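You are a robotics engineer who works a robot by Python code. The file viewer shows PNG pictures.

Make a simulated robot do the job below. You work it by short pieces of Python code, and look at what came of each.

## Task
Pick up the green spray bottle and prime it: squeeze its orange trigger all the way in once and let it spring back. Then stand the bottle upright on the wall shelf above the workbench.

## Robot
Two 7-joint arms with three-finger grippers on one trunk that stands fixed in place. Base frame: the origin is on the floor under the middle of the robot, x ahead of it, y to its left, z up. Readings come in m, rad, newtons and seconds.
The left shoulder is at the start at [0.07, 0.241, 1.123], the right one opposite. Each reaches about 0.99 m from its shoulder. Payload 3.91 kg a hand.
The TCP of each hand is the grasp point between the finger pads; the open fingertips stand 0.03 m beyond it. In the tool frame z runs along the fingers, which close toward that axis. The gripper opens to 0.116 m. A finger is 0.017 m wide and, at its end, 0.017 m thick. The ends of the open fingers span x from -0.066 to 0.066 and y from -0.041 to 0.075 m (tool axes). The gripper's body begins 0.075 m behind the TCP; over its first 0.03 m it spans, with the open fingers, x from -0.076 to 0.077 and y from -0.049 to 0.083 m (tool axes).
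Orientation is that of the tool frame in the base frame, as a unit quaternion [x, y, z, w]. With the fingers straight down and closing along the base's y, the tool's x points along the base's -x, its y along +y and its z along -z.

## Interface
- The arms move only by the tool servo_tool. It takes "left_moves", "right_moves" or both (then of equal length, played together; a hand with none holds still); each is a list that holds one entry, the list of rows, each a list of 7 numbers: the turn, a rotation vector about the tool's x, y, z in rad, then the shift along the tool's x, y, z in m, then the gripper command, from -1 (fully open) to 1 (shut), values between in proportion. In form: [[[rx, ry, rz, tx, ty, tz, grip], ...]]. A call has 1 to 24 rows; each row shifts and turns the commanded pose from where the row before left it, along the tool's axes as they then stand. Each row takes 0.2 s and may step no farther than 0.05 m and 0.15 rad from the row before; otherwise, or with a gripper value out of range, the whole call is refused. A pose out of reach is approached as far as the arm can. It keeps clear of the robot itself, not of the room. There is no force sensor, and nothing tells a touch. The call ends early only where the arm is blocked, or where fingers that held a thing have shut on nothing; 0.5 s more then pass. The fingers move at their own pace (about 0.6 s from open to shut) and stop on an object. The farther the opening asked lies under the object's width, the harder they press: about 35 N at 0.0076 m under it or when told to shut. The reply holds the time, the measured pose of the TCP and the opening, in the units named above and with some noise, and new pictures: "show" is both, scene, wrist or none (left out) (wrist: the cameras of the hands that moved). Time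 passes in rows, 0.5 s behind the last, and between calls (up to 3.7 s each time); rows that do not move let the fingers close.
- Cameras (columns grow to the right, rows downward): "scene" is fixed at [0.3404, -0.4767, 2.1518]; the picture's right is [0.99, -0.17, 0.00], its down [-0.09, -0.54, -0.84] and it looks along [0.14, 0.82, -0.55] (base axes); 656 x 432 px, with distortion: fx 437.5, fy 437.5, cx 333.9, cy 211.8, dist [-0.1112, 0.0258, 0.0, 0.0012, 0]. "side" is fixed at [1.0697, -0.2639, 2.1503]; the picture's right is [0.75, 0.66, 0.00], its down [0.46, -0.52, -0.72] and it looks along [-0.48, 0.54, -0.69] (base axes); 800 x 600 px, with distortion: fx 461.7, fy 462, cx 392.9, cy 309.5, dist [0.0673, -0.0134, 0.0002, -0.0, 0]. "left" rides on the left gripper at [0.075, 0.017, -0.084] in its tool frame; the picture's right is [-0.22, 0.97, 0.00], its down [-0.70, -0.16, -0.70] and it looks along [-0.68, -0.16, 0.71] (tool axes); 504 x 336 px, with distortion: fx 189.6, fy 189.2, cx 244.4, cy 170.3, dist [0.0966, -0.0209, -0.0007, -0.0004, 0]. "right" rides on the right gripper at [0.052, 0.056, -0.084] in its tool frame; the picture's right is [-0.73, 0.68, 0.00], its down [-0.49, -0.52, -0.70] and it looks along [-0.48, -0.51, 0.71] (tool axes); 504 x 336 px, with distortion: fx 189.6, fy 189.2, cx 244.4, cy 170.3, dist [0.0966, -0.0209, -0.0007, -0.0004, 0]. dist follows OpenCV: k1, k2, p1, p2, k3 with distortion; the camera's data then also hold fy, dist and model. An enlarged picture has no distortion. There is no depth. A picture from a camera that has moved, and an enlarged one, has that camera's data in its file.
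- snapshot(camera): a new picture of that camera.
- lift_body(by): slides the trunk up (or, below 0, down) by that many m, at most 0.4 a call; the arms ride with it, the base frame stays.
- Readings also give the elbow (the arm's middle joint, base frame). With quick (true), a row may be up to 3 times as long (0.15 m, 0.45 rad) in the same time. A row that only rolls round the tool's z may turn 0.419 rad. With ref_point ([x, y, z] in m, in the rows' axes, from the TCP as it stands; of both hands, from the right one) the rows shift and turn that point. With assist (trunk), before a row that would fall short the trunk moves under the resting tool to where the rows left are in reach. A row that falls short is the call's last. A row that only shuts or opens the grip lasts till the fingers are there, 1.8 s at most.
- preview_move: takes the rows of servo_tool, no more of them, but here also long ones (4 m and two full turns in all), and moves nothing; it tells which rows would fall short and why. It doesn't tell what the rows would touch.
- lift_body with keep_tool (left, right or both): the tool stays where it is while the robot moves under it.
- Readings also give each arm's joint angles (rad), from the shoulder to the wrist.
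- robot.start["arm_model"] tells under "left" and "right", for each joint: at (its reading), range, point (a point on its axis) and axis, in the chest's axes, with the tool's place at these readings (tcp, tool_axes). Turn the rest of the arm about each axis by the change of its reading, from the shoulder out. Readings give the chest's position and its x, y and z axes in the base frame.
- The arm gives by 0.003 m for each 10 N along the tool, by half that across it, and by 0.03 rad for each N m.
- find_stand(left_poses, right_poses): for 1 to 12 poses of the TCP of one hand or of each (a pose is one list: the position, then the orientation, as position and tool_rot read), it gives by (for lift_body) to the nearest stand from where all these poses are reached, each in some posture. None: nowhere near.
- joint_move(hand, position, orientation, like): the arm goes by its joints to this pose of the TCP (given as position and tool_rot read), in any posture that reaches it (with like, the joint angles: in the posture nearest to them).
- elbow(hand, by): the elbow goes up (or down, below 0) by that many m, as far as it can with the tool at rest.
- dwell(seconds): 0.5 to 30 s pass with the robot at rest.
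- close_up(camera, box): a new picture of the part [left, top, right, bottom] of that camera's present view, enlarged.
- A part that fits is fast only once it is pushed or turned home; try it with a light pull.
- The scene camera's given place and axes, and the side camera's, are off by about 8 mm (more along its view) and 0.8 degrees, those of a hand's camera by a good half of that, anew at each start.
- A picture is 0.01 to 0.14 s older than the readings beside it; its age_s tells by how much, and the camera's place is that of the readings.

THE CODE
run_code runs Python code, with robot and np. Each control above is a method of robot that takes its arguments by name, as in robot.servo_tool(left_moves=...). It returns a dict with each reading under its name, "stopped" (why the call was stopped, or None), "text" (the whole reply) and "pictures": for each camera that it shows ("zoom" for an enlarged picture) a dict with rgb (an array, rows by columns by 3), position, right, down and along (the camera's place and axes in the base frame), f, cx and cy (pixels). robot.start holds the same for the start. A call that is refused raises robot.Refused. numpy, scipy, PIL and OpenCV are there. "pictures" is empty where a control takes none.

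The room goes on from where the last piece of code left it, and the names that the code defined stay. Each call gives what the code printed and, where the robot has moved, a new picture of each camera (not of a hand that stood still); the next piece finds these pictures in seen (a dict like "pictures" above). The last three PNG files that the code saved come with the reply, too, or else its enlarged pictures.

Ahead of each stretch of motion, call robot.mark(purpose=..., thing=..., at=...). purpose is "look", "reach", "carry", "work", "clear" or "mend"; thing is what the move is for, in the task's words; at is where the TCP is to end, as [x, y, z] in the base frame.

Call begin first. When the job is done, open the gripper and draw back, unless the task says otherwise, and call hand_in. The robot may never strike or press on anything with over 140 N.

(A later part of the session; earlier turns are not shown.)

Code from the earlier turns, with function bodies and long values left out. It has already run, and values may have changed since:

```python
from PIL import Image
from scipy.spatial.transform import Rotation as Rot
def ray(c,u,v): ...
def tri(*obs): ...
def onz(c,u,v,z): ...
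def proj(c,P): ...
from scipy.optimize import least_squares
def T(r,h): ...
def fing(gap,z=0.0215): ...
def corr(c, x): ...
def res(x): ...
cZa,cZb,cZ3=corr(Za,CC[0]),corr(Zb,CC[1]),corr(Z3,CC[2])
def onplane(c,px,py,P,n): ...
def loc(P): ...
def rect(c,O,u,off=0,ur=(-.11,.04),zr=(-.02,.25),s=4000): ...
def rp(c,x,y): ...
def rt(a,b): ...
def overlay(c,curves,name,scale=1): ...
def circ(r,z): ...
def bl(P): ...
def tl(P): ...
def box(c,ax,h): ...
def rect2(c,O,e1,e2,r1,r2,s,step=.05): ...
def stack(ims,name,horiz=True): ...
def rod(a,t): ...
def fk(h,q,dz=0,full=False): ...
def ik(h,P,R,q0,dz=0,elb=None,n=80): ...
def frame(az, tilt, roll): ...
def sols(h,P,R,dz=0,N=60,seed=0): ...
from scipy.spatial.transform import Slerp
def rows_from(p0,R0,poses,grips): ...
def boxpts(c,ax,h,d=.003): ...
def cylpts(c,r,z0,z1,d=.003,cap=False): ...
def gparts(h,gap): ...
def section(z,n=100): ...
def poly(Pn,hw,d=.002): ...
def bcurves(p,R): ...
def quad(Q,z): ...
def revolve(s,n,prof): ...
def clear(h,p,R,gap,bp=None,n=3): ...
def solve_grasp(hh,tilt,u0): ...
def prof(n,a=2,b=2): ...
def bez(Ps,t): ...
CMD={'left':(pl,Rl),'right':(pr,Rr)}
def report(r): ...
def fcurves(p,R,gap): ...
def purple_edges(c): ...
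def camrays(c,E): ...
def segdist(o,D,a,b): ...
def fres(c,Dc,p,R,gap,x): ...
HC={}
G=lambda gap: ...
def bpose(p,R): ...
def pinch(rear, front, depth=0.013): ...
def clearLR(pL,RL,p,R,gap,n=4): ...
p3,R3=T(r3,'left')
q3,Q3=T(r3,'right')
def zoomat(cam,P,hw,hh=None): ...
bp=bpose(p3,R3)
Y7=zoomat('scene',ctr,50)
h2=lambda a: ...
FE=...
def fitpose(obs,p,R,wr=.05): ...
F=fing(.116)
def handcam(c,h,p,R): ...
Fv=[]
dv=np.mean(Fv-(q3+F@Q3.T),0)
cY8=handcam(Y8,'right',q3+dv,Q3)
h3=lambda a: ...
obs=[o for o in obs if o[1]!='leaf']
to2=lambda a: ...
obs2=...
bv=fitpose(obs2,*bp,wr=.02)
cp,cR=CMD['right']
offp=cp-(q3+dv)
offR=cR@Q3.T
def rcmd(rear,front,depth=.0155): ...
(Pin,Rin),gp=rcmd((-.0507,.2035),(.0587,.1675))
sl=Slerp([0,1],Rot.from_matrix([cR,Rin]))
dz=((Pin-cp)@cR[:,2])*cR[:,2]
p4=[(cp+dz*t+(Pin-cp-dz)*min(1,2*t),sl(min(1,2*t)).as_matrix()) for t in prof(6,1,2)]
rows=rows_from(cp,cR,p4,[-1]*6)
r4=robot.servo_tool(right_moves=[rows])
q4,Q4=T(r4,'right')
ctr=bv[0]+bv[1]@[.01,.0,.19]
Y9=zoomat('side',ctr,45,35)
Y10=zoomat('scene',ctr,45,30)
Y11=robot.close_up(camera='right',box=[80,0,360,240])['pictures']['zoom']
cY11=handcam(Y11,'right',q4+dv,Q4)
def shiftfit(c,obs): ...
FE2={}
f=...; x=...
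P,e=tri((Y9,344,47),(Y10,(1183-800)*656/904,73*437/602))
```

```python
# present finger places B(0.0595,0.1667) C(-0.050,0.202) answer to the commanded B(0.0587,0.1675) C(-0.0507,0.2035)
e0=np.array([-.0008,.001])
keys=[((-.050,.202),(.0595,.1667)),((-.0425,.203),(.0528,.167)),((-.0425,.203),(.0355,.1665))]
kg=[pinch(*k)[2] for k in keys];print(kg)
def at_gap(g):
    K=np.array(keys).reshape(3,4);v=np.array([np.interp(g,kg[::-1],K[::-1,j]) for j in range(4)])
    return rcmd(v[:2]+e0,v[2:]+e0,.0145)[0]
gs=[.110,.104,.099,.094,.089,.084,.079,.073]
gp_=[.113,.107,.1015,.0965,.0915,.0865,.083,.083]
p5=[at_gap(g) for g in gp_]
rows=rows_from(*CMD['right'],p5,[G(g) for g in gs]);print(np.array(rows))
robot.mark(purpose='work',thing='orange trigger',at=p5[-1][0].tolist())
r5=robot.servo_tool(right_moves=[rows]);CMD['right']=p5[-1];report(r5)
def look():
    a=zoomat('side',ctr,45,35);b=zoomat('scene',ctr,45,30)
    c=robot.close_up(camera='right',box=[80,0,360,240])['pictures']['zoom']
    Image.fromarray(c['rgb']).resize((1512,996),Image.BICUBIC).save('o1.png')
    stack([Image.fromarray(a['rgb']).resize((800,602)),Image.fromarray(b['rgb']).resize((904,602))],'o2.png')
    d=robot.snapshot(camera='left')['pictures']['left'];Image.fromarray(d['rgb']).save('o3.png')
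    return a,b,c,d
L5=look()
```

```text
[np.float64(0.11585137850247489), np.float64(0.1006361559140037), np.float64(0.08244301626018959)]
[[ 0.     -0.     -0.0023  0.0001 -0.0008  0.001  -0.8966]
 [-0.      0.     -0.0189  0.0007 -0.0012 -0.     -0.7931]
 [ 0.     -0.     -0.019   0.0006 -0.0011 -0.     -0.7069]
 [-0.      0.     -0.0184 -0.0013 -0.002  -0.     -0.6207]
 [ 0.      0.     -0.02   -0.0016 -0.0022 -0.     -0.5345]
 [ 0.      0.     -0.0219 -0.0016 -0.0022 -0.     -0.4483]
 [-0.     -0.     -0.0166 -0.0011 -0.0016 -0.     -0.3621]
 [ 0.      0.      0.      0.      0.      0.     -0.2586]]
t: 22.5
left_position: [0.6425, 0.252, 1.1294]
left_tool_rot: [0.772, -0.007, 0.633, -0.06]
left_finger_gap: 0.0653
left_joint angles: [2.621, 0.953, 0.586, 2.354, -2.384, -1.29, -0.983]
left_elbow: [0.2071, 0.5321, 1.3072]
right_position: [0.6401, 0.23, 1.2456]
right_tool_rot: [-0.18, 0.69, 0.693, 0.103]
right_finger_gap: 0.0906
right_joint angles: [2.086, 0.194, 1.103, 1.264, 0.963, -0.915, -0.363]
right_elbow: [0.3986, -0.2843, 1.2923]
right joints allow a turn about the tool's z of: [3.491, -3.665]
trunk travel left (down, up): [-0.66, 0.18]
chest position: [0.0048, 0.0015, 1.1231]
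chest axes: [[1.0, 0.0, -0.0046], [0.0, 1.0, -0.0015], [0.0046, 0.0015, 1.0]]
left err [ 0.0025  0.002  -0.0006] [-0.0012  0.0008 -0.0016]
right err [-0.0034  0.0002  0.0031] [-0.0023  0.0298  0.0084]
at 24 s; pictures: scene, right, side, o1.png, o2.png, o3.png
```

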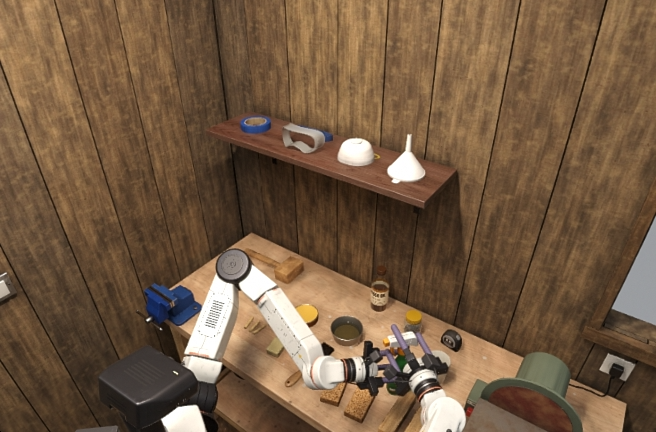

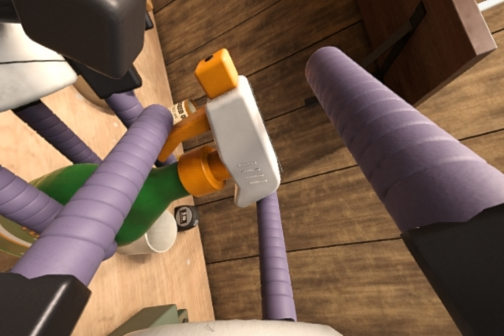

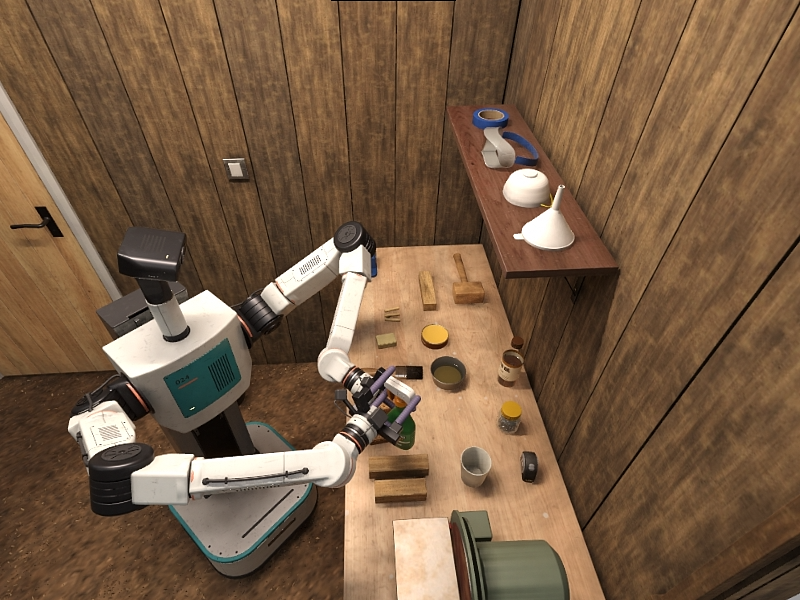

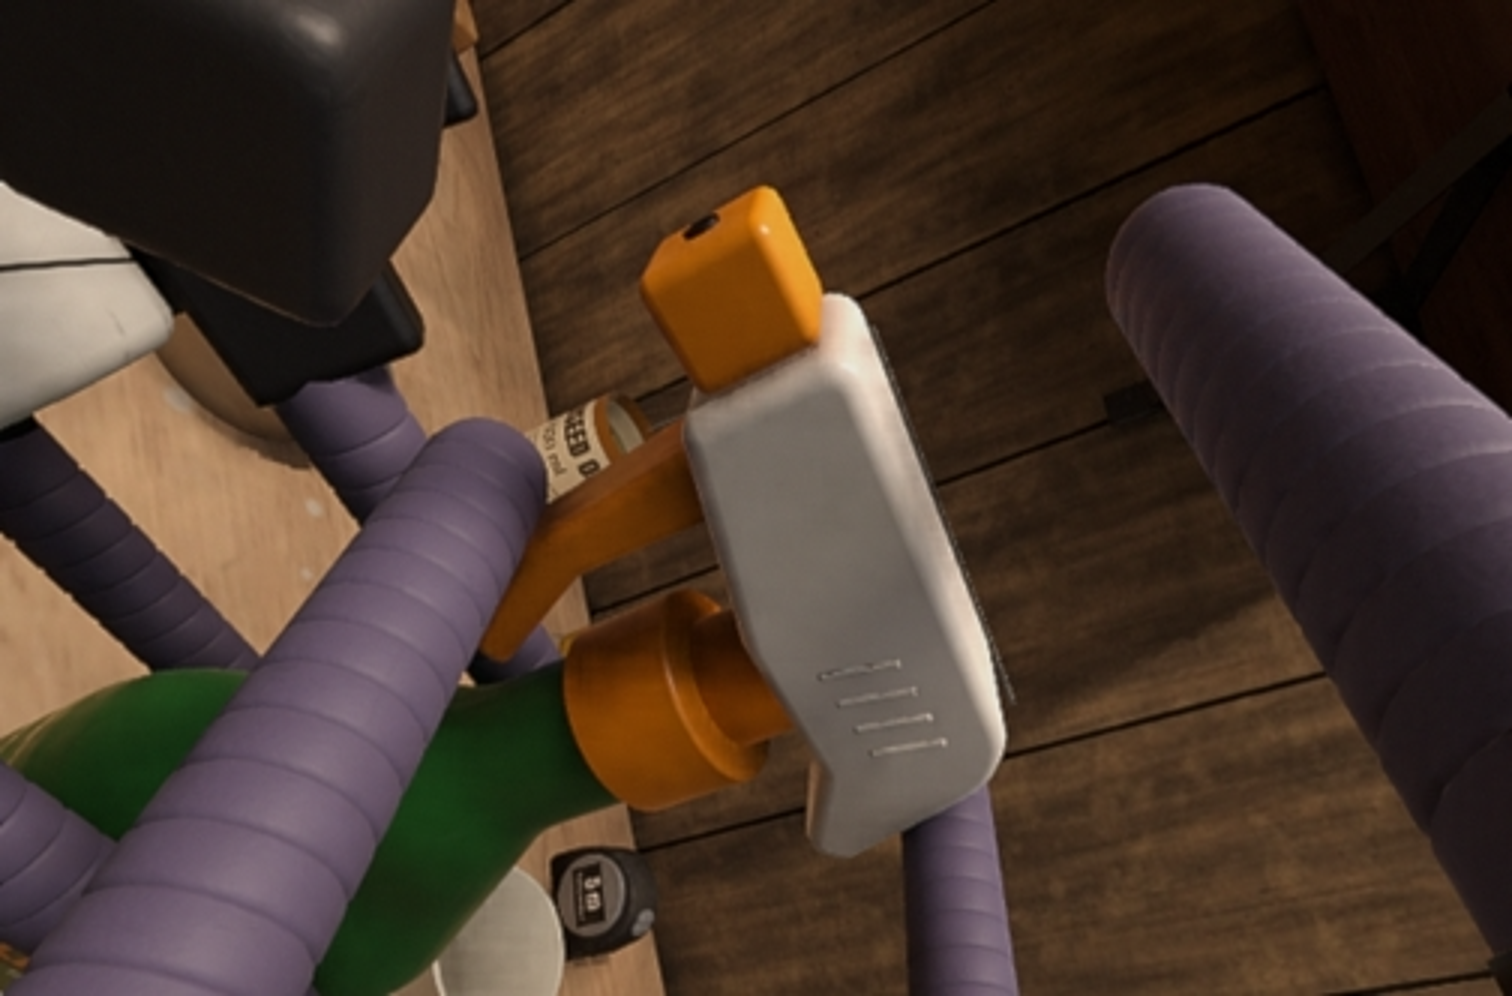

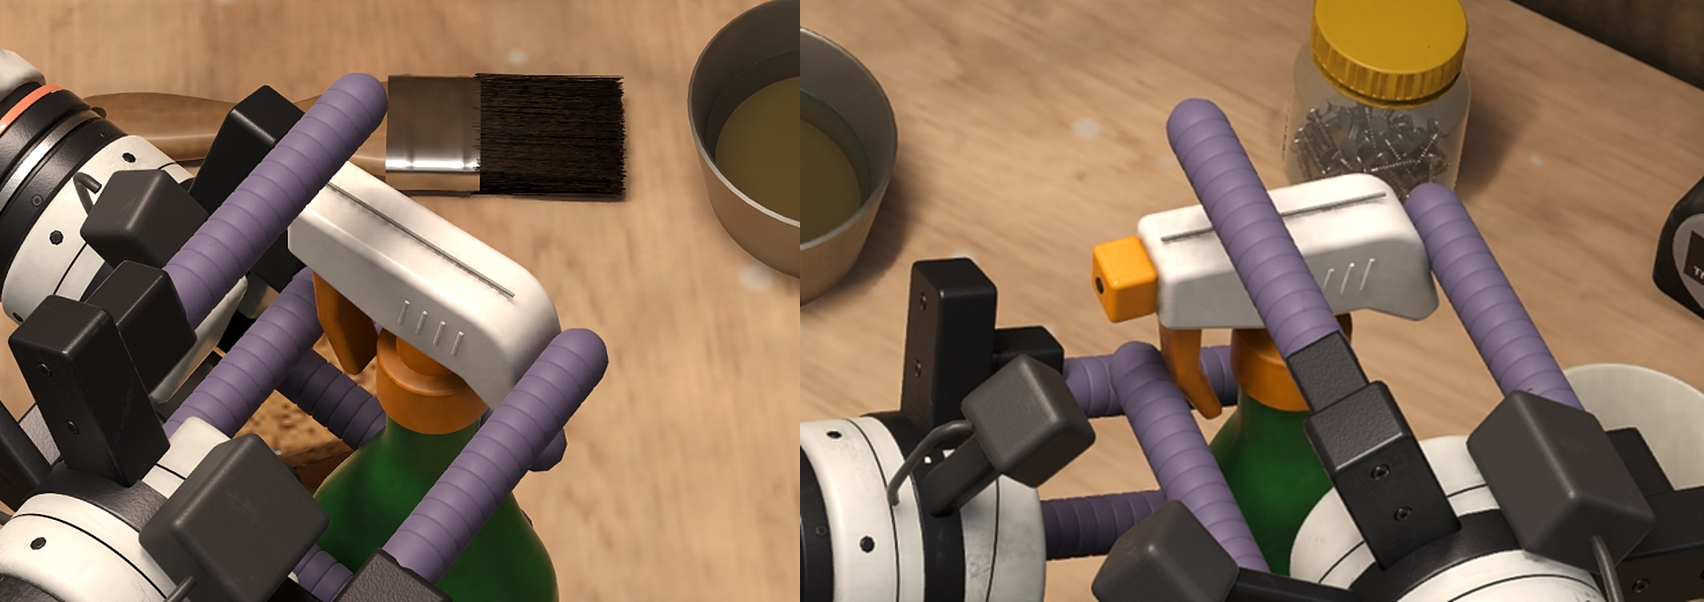

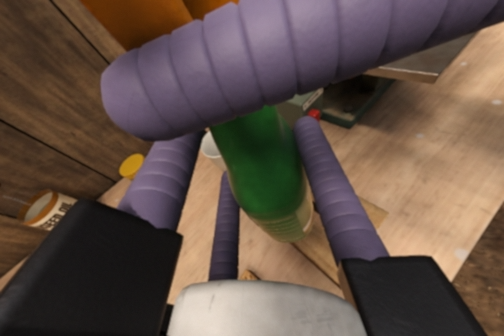

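```python
q5,Q5=T(r5,'right')
def headfit(c,obs):
    ctrl=np.array([.01,0,.215])
    def ps(x):
        RR=bv[1]@Rot.from_rotvec(x[3:]).as_matrix();return bv[0]+bv[1]@(ctrl+x[:3])-RR@ctrl,RR
    def f(x):
        p,R=ps(x);return np.r_[np.concatenate([proj(c,p+R@FE2[n])[0]-h3(a) for n,a in obs]),x[3:]/.02]
    s=least_squares(f,np.zeros(6),x_scale=.01);print(s.x,s.fun.round(1));return ps(s.x)
c5_=handcam(L5[2],'right',q5+dv,Q5)
b5=headfit(c5_,[('rib1',(897,663)),('rib4',(943,742)),('hf',(873,328)),('hb',(1012,699)),('noz',(701,226))])
b4=headfit(cY11,[('rib1',(892,694)),('rib4',(941,767)),('hf',(845,387)),('hb',(1011,720)),('noz',(674,306))])
def rtrig(c,b):return rect2(c,b[0]+.006*b[1][:,1],b[1][:,0],b[1][:,2],(-.005,.065),(.135,.23),9000,.01)
stack([rtrig(cY11,b4),rtrig(c5_,b5)],'o1.png')
stack([rtrig(Y10,bv),rtrig(L5[1],bv)],'o2.png')
overlay(handcam(seen['right'],'right',q5,Q5),fcurves(q5,Q5,.0906),'o3.png',3)
for i in range(3):print('ABC'[i],(q5+dv+Q5@fing(.0906)[i]-b5[0])@b5[1])
```

```text
[ 0.0011 -0.0018 -0.0024  0.0039  0.0286 -0.0036] [-0.  -0.5 -0.4  0.4  1.   0.2 -0.3 -0.1 -0.4  0.   0.2  1.4 -0.2]
[ 0.0013  0.0001  0.0008  0.0006  0.0059 -0.0099] [-0.4  0.2  0.1  0.2  0.7 -0.1 -0.1 -0.5 -0.3  0.1  0.   0.3 -0.5]
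A [ 0.0296 -0.0044  0.2621]
B [ 0.0431 -0.0049  0.1699]
C [-0.0435 -0.0062  0.2043]
at 24 s; pictures: o1.png, o2.png, o3.png
```

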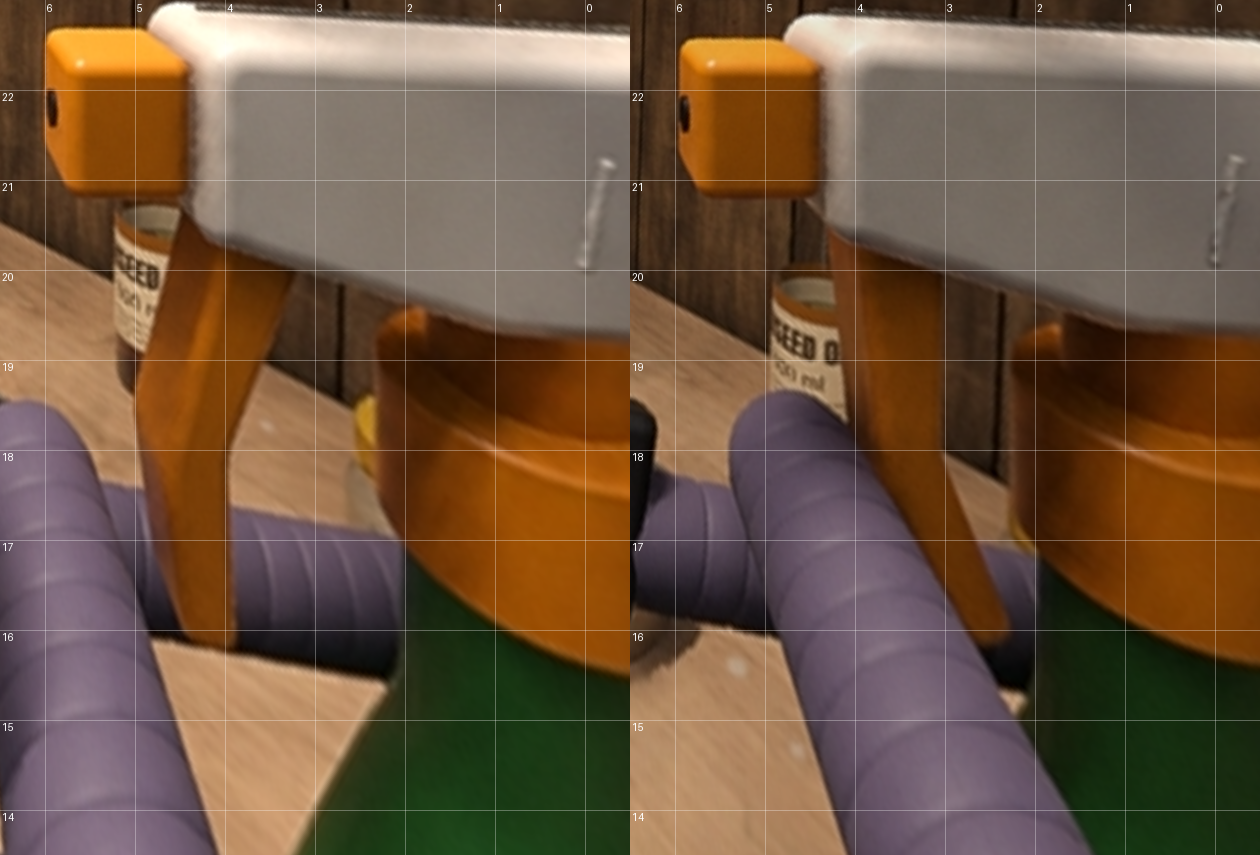

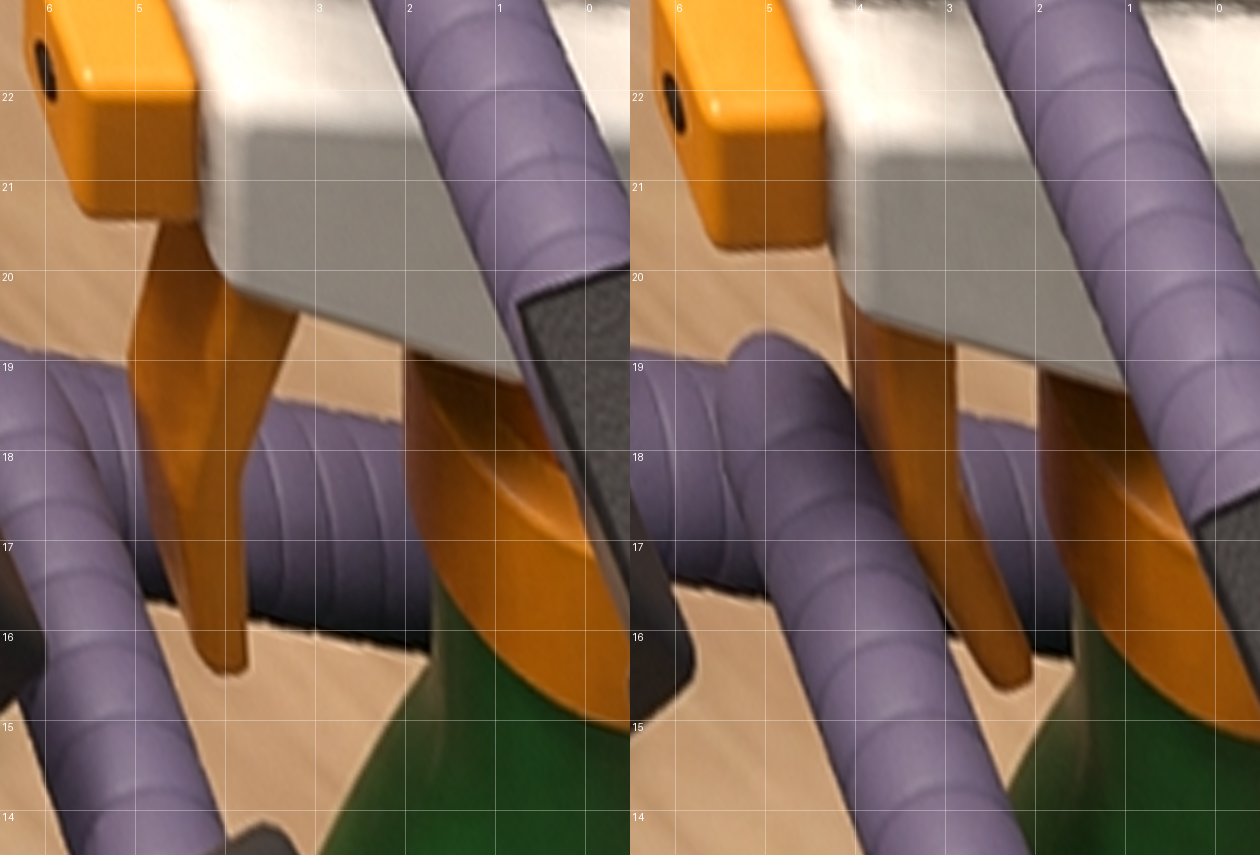

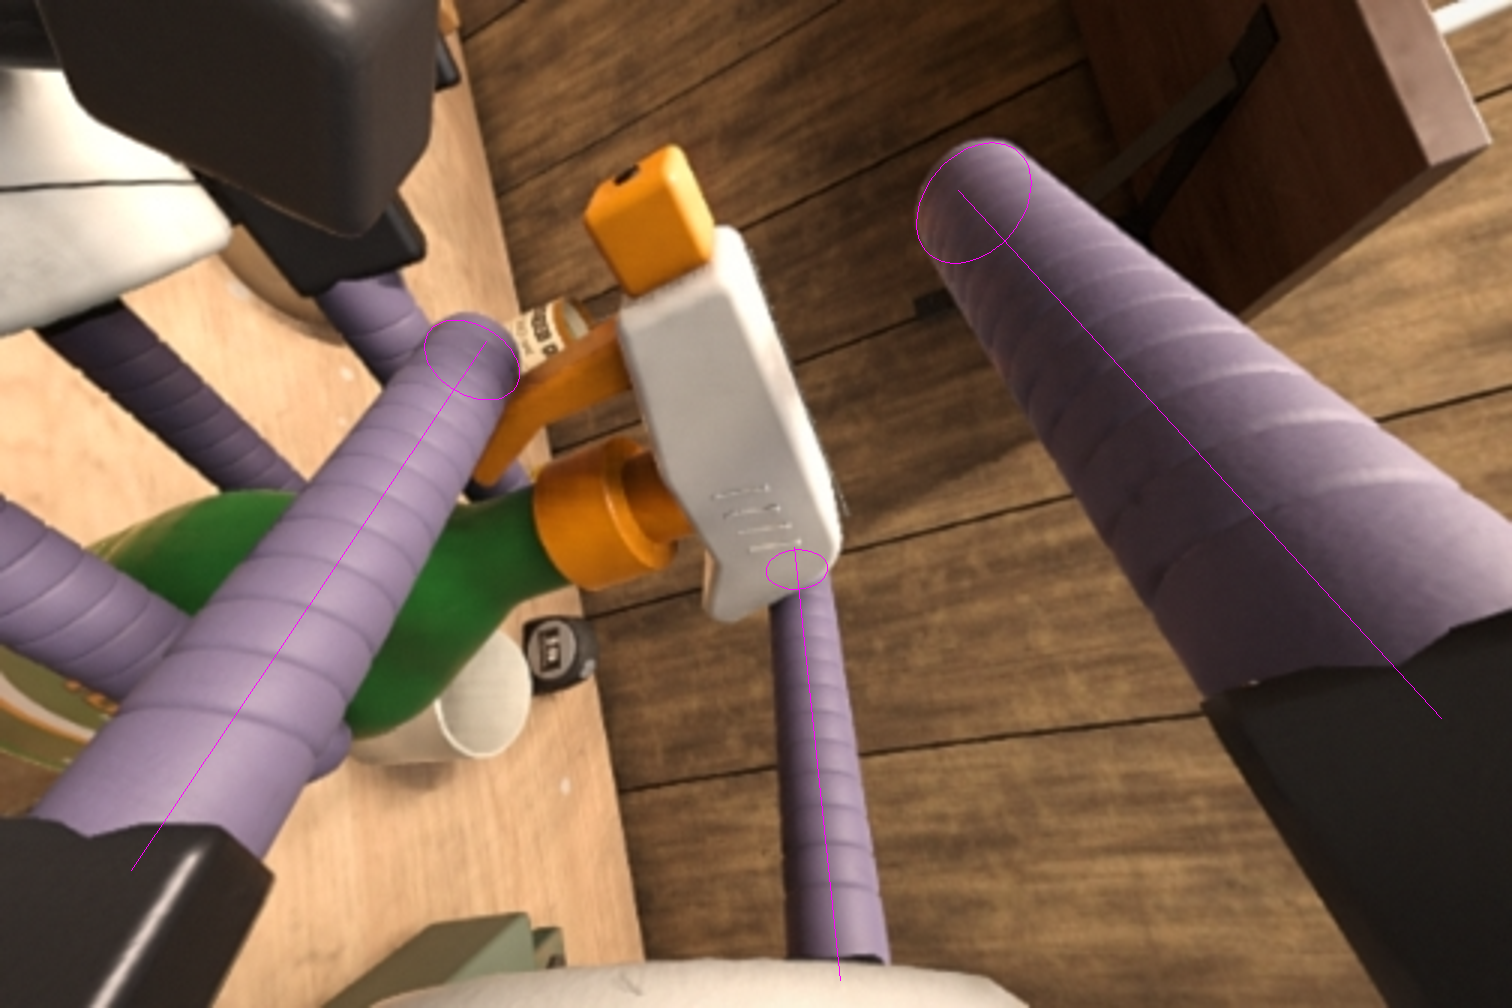

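```python
p6=[at_gap(.087),at_gap(.0906)]
rows=rows_from(*CMD['right'],p6,[G(.083),G(.0875)])
robot.mark(purpose='work',thing='orange trigger',at=p6[-1][0].tolist())
r6=robot.servo_tool(right_moves=[rows]);CMD['right']=p6[-1];report(r6)
L6=look()
```

```text
t: 25.3
left_position: [0.641, 0.2498, 1.1302]
left_tool_rot: [0.773, -0.008, 0.632, -0.057]
left_finger_gap: 0.0653
left_joint angles: [2.628, 0.958, 0.586, 2.361, -2.381, -1.281, -0.99]
left_elbow: [0.2069, 0.5346, 1.3091]
right_position: [0.6382, 0.2301, 1.2472]
right_tool_rot: [-0.178, 0.692, 0.692, 0.104]
right_finger_gap: 0.0911
right_joint angles: [2.094, 0.199, 1.1, 1.278, 0.962, -0.901, -0.363]
right_elbow: [0.397, -0.2866, 1.2946]
right joints allow a turn about the tool's z of: [3.316, -3.665]
trunk travel left (down, up): [-0.66, 0.18]
chest position: [0.0048, 0.0015, 1.1231]
chest axes: [[1.0, 0.0, -0.0046], [0.0, 1.0, -0.0015], [0.0046, 0.0015, 1.0]]
left err [ 0.001  -0.0002  0.0002] [-0.0047  0.0038 -0.0068]
right err [-0.0018  0.0006  0.0025] [-0.0021 -0.0033  0.004 ]
at 25 s; pictures: scene, side, o1.png, o2.png, o3.png
```

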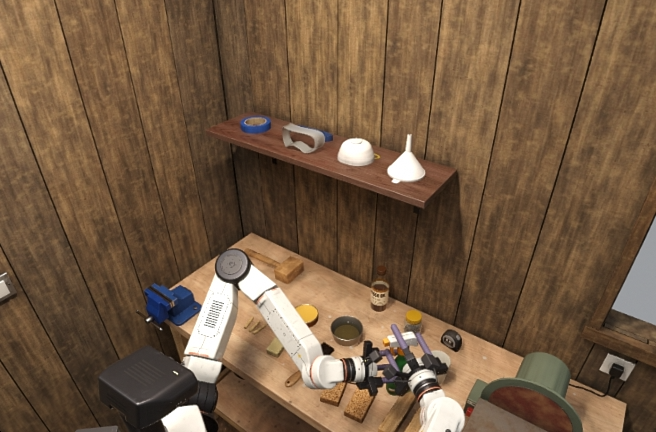

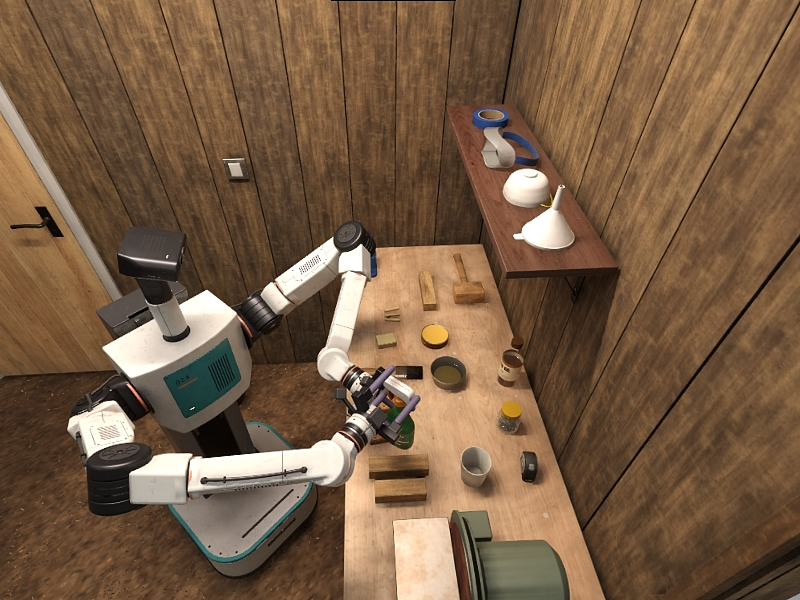

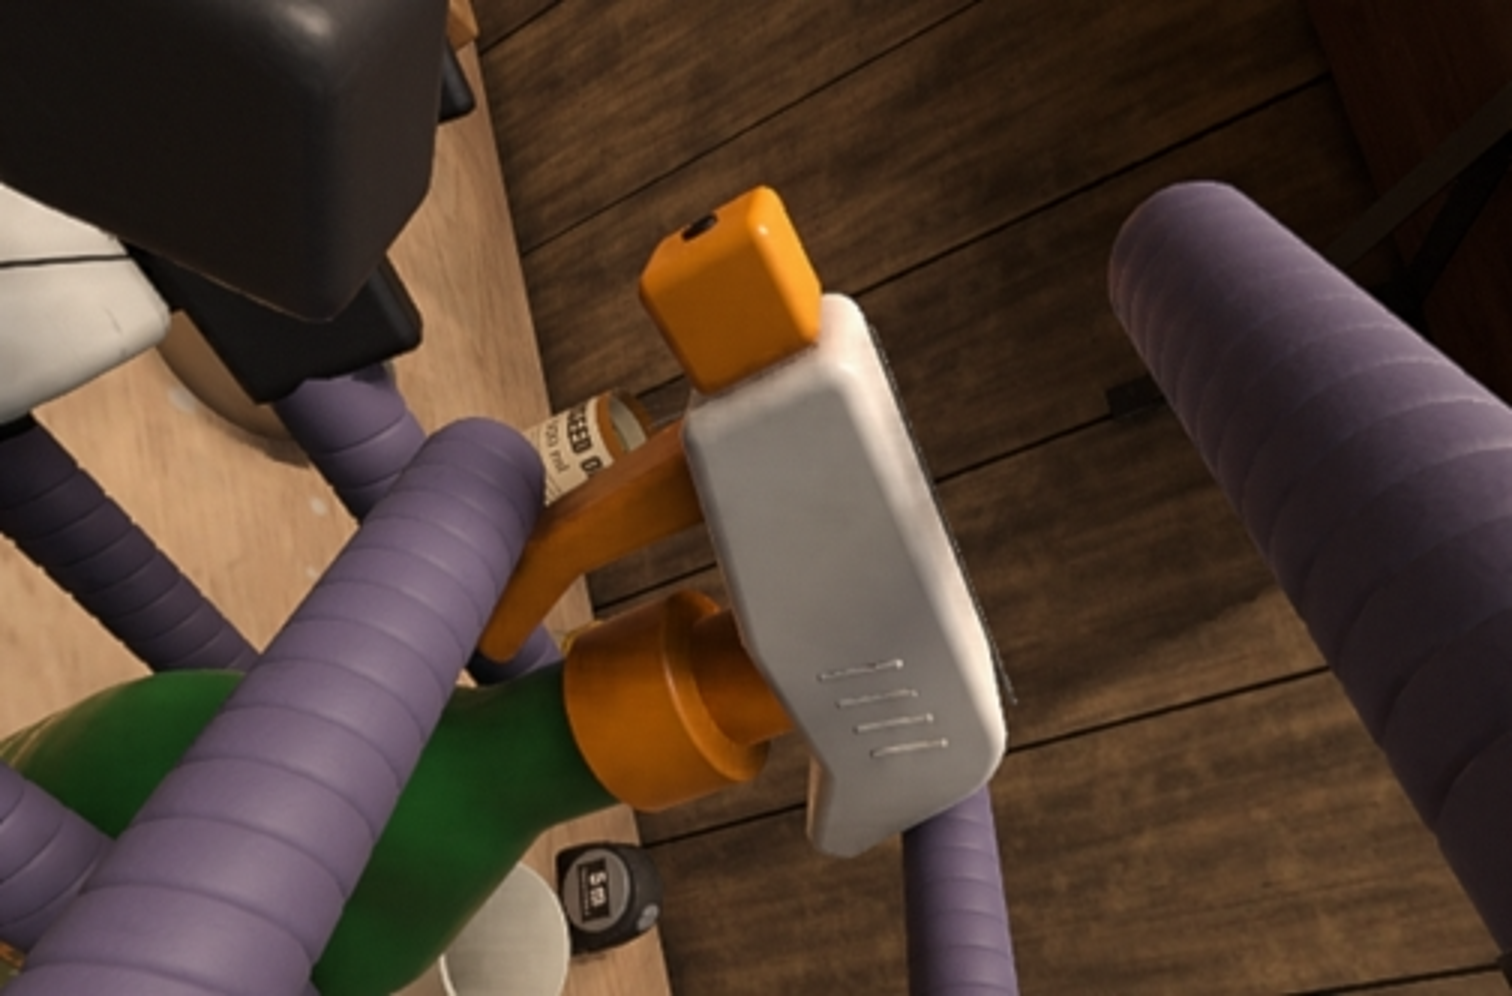

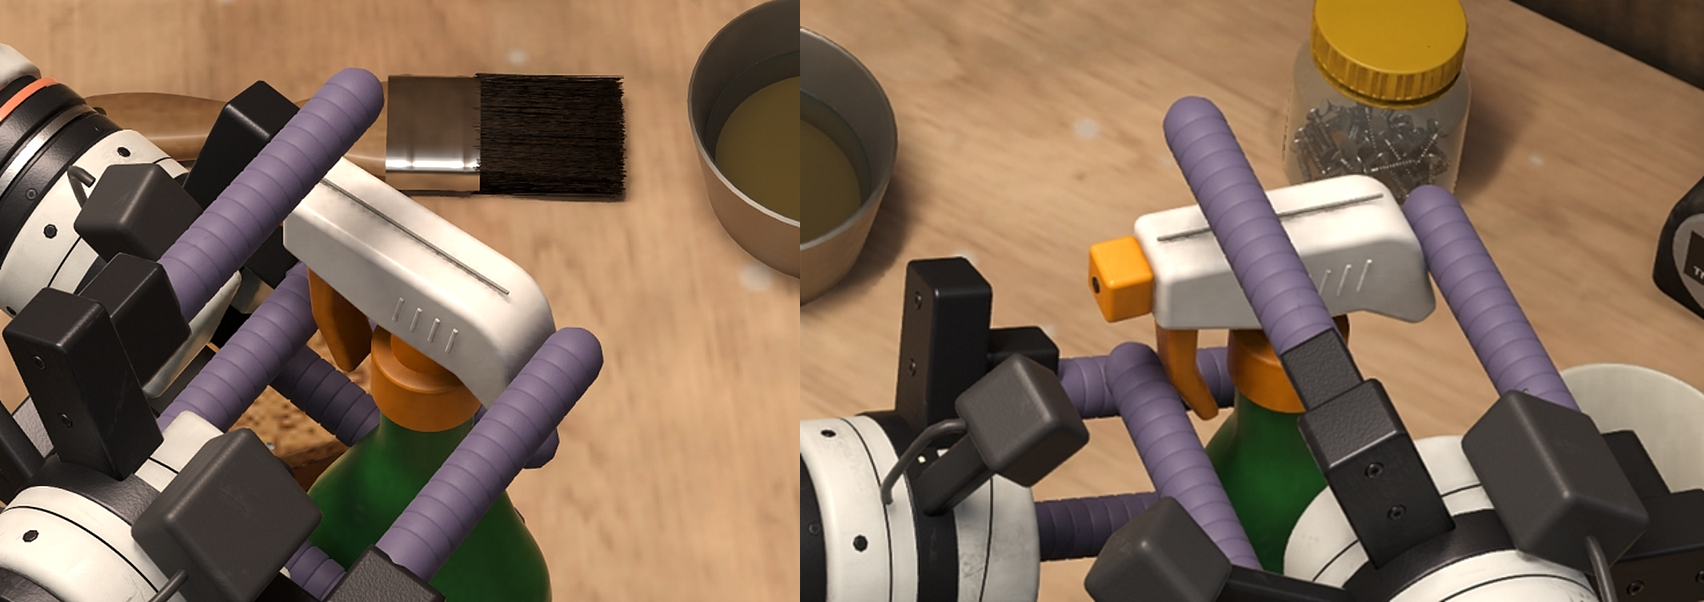

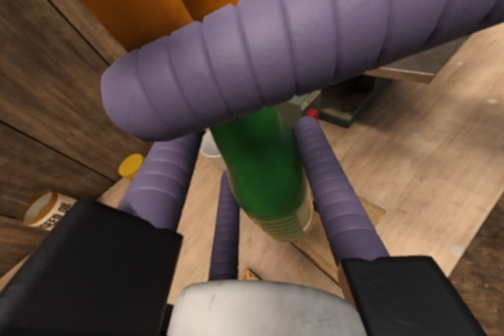

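```python
p7=[at_gap(g) for g in (.094,.103,.112,.116)]
pe,Re=p7[-1]
p7+=[(pe-d*Re[:,2],Re) for d in (.008,.03,.065,.105,.145,.175,.19)]
rows=rows_from(*CMD['right'],p7,[G(.099),G(.11)]+[-1]*9)
print(robot.preview_move(right_moves=[rows])['text'])
robot.mark(purpose='clear',thing='orange trigger',at=p7[-1][0].tolist())
r7=robot.servo_tool(right_moves=[rows]);CMD['right']=p7[-1];report(r7)
pL7,RL7=T(r7,'left');q7,Q7=T(r7,'right')
ctr2=bv[0]+bv[1]@[.0,.0,.115]
W1=zoomat('side',ctr2,45,45);W2=zoomat('scene',ctr2,40,38)
W3=robot.close_up(camera='right',box=[100,0,330,150])['pictures']['zoom']
for c,n,k in ((W1,'o1.png',2),(W2,'o2.png',2),(W3,'o3.png',3)):
    im=Image.fromarray(c['rgb']);im.resize((im.size[0]*k,im.size[1]*k),Image.BICUBIC).save(n)
```

```text
every row is in reach
t: 28.2
left_position: [0.6408, 0.2498, 1.1308]
left_tool_rot: [0.771, -0.006, 0.634, -0.06]
left_finger_gap: 0.0653
left_joint angles: [2.627, 0.955, 0.588, 2.363, -2.382, -1.295, -0.979]
left_elbow: [0.2026, 0.534, 1.3102]
right_position: [0.6543, 0.0382, 1.257]
right_tool_rot: [-0.143, 0.699, 0.697, 0.074]
right_finger_gap: 0.1157
right_joint angles: [2.187, 0.539, 0.974, 1.419, 0.941, -1.161, -0.147]
right_elbow: [0.351, -0.4113, 1.2989]
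right joints allow a turn about the tool's z of: [3.142, -3.84]
trunk travel left (down, up): [-0.66, 0.18]
chest position: [0.006, 0.0014, 1.1217]
chest axes: [[1.0, -0.0001, -0.0044], [0.0001, 1.0, -0.0007], [0.0044, 0.0007, 1.0]]
left err [ 0.0008 -0.0002  0.0008] [-0.0024 -0.0021 -0.0002]
right err [-0.0003 -0.002   0.0024] [ 0.0005  0.002  -0.0027]
at 28 s; pictures: scene, right, side, o1.png, o2.png, o3.png
```

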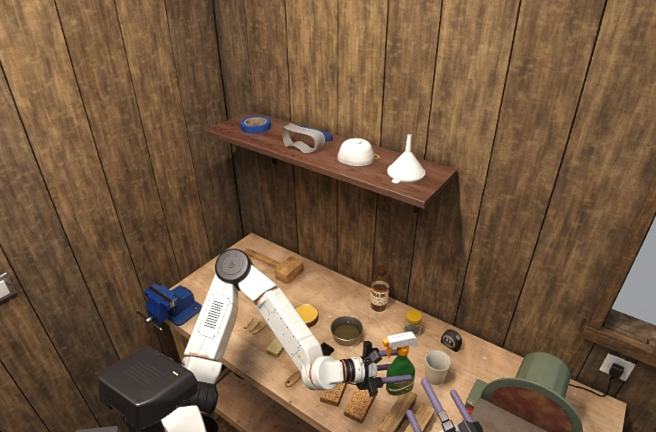

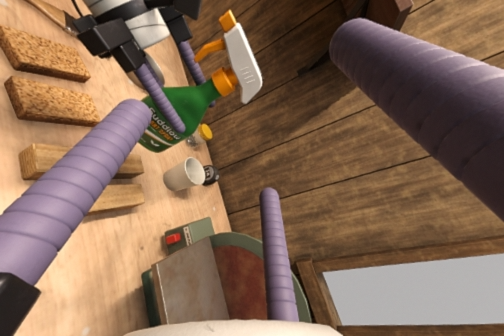

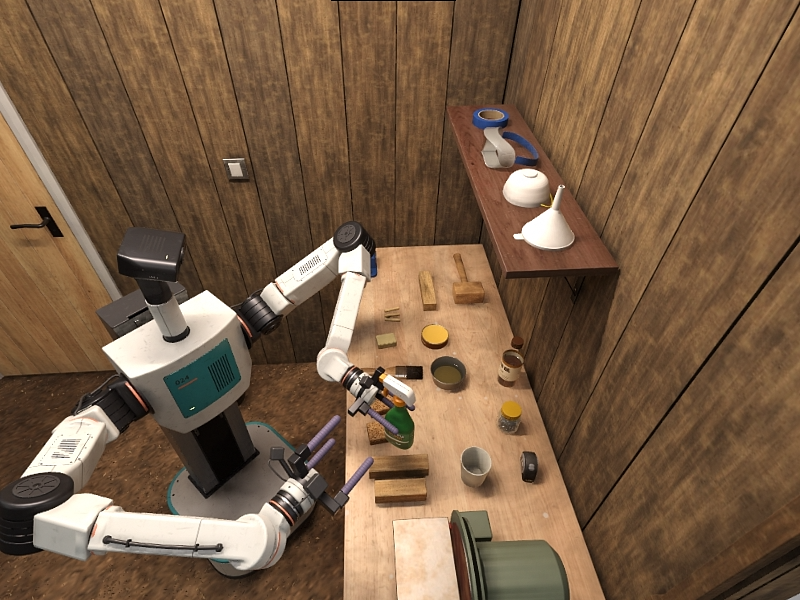

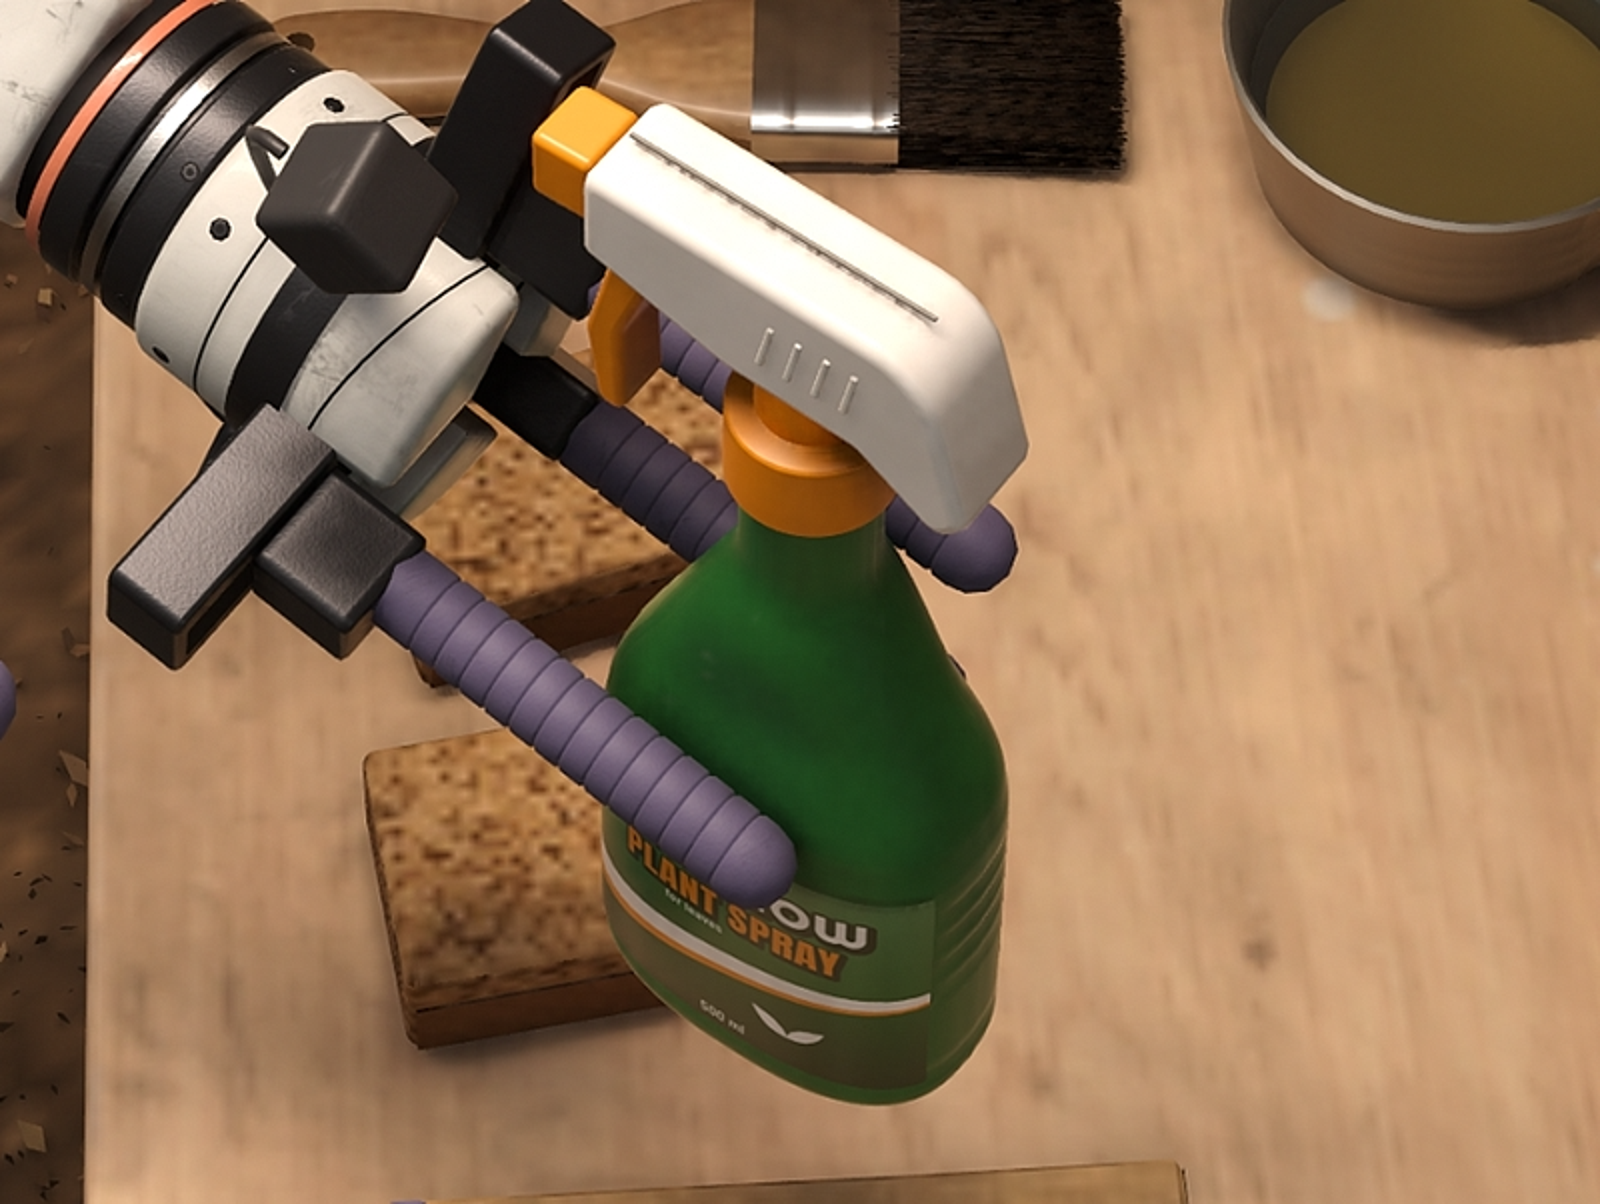

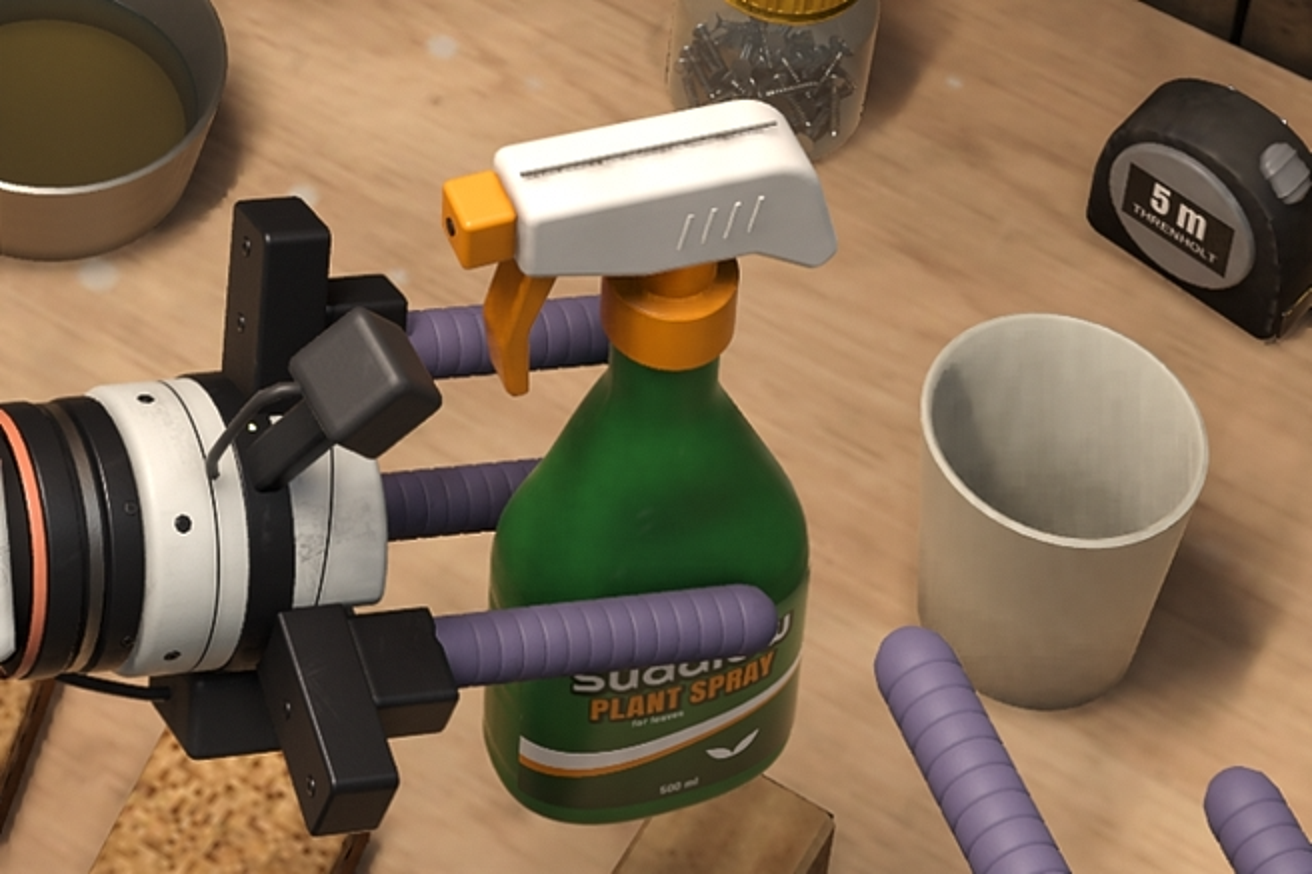

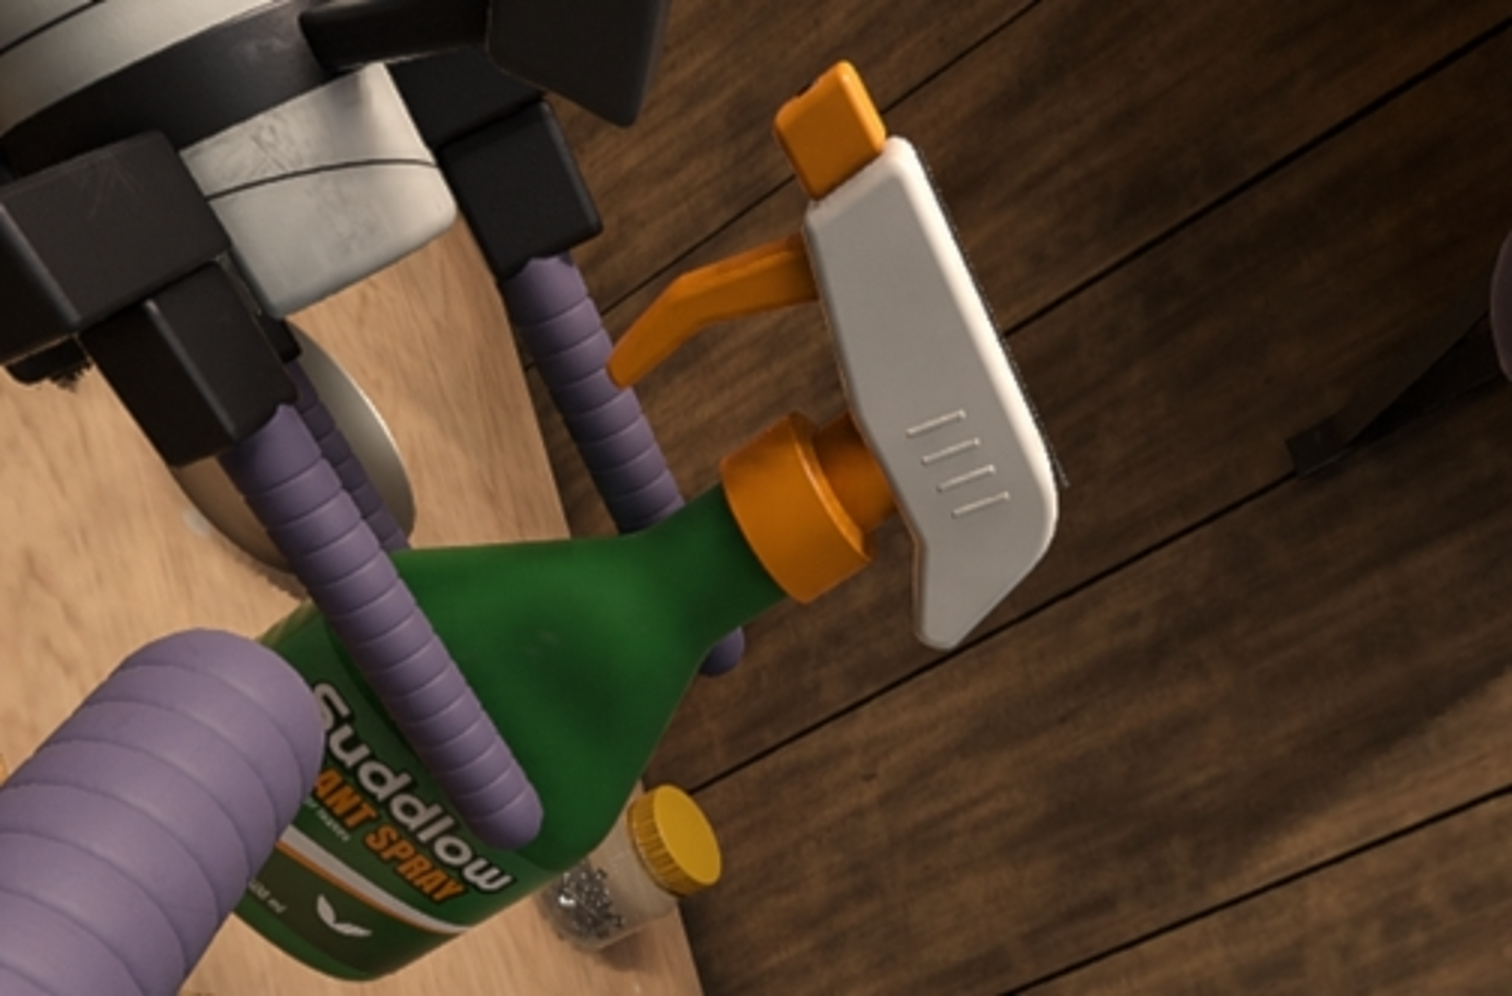

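```python
for n,a,b in [('ll',(362,359),(377,521)),('lr',(382,346),(421,531)),('ml',(350,383),(355,532))]:
    P,e=tri((cZa,*a),(cZb,*b));FE[n]=bl(P);print(n,FE[n],e)
cW3=handcam(W3,'right',q7+dv,Q7)
obs7=[(W1,n,a) for n,a in [('ll',(752,1003)),('lr',(824,1036)),('ml',(722,1017)),('hf',(633,135)),('hb',(936,319)),('rib1',(768,332)),('rib4',(854,379))]]+[(W2,n,a) for n,a in [('ll',(706,751)),('lr',(758,730)),('ml',(679,786)),('hf',(522,175)),('hb',(775,124)),('rib1',(691,217)),('rib4',(761,199)),('noz',(450,226))]]
b7=fitpose(obs7,*bpose(pL7,RL7),wr=.1)
print(b7)
for n,a,b,c in [('ll',(752,1003),(706,751),(319,894)),('lr',(824,1036),(758,730),(371,934)),('hb',(936,319),(775,124),(1066,484)),('rib1',(768,332),(691,217),(962,412))]:
    P,e=tri((W1,*h2(a)),(W2,*h2(b)),(cW3,*h3(c)));print(n,(P-b7[0])@b7[1],FE[n],e)
P,e=tri((W1,*h2((752,862))),(W2,*h2((742,620))),(cW3,*h3((503,810))));print('finger A',P-(pL7+RL7@fing(.0653)[0]),e)
print('trigger tip',(onplane(cW3,*h3((618,378)),b7[0]+.006*b7[1][:,1],b7[1][:,1])-b7[0])@b7[1])
overlay(W1,bcurves(*b7)+fcurves(pL7,RL7,.0653),'o1.png');overlay(W2,bcurves(*b7)+fcurves(pL7,RL7,.0653),'o2.png');overlay(cW3,bcurves(*b7)+fcurves(pL7,RL7,.0653),'o3.png',2)
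```

```text
ll [-0.0078  0.0254  0.0272] [0.0005, 0.0005]
lr [-0.023   0.0224  0.0241] [0.0002, 0.0002]
ml [-0.0003  0.0257  0.0146] [0.0003, 0.0003]
[-0.0021  0.0011 -0.0015  0.0299  0.022   0.0118] [ 0.7 -1.4  1.1  1.5 -0.7  0.3 -1.   0.8 -1.   0.7  1.2 -0.8 -0.4  0.2
  0.3 -1.1 -0.9  1.  -0.5  1.1 -0.5  0.5  0.4 -0.6 -0.  -1.1  0.3 -0.5
 -0.1 -0.8  0.3  0.2  0.1]
(array([0.6496, 0.2399, 1.0331]), array([[-0.9947,  0.1   , -0.0241],
       [-0.1008, -0.9944,  0.0323],
       [-0.0207,  0.0346,  0.9992]]))
ll [-0.0071  0.0257  0.0285] [-0.0078  0.0254  0.0272] [0.0015, 0.0009, 0.0021]
lr [-0.0226  0.0234  0.0282] [-0.023   0.0224  0.0241] [0.0012, 0.001, 0.0019]
hb [-0.0245  0.0004  0.2256] [-0.0252, 0, 0.224] [0.0014, 0.0009, 0.0017]
rib1 [0.0021 0.013  0.2153] [0.0012, 0.0117, 0.2134] [0.0016, 0.0006, 0.0018]
finger A [-0.0032  0.001  -0.0007] [0.0015, 0.0009, 0.002]
trigger tip [0.0417 0.006  0.1609]
at 28 s; pictures: o1.png, o2.png, o3.png
```

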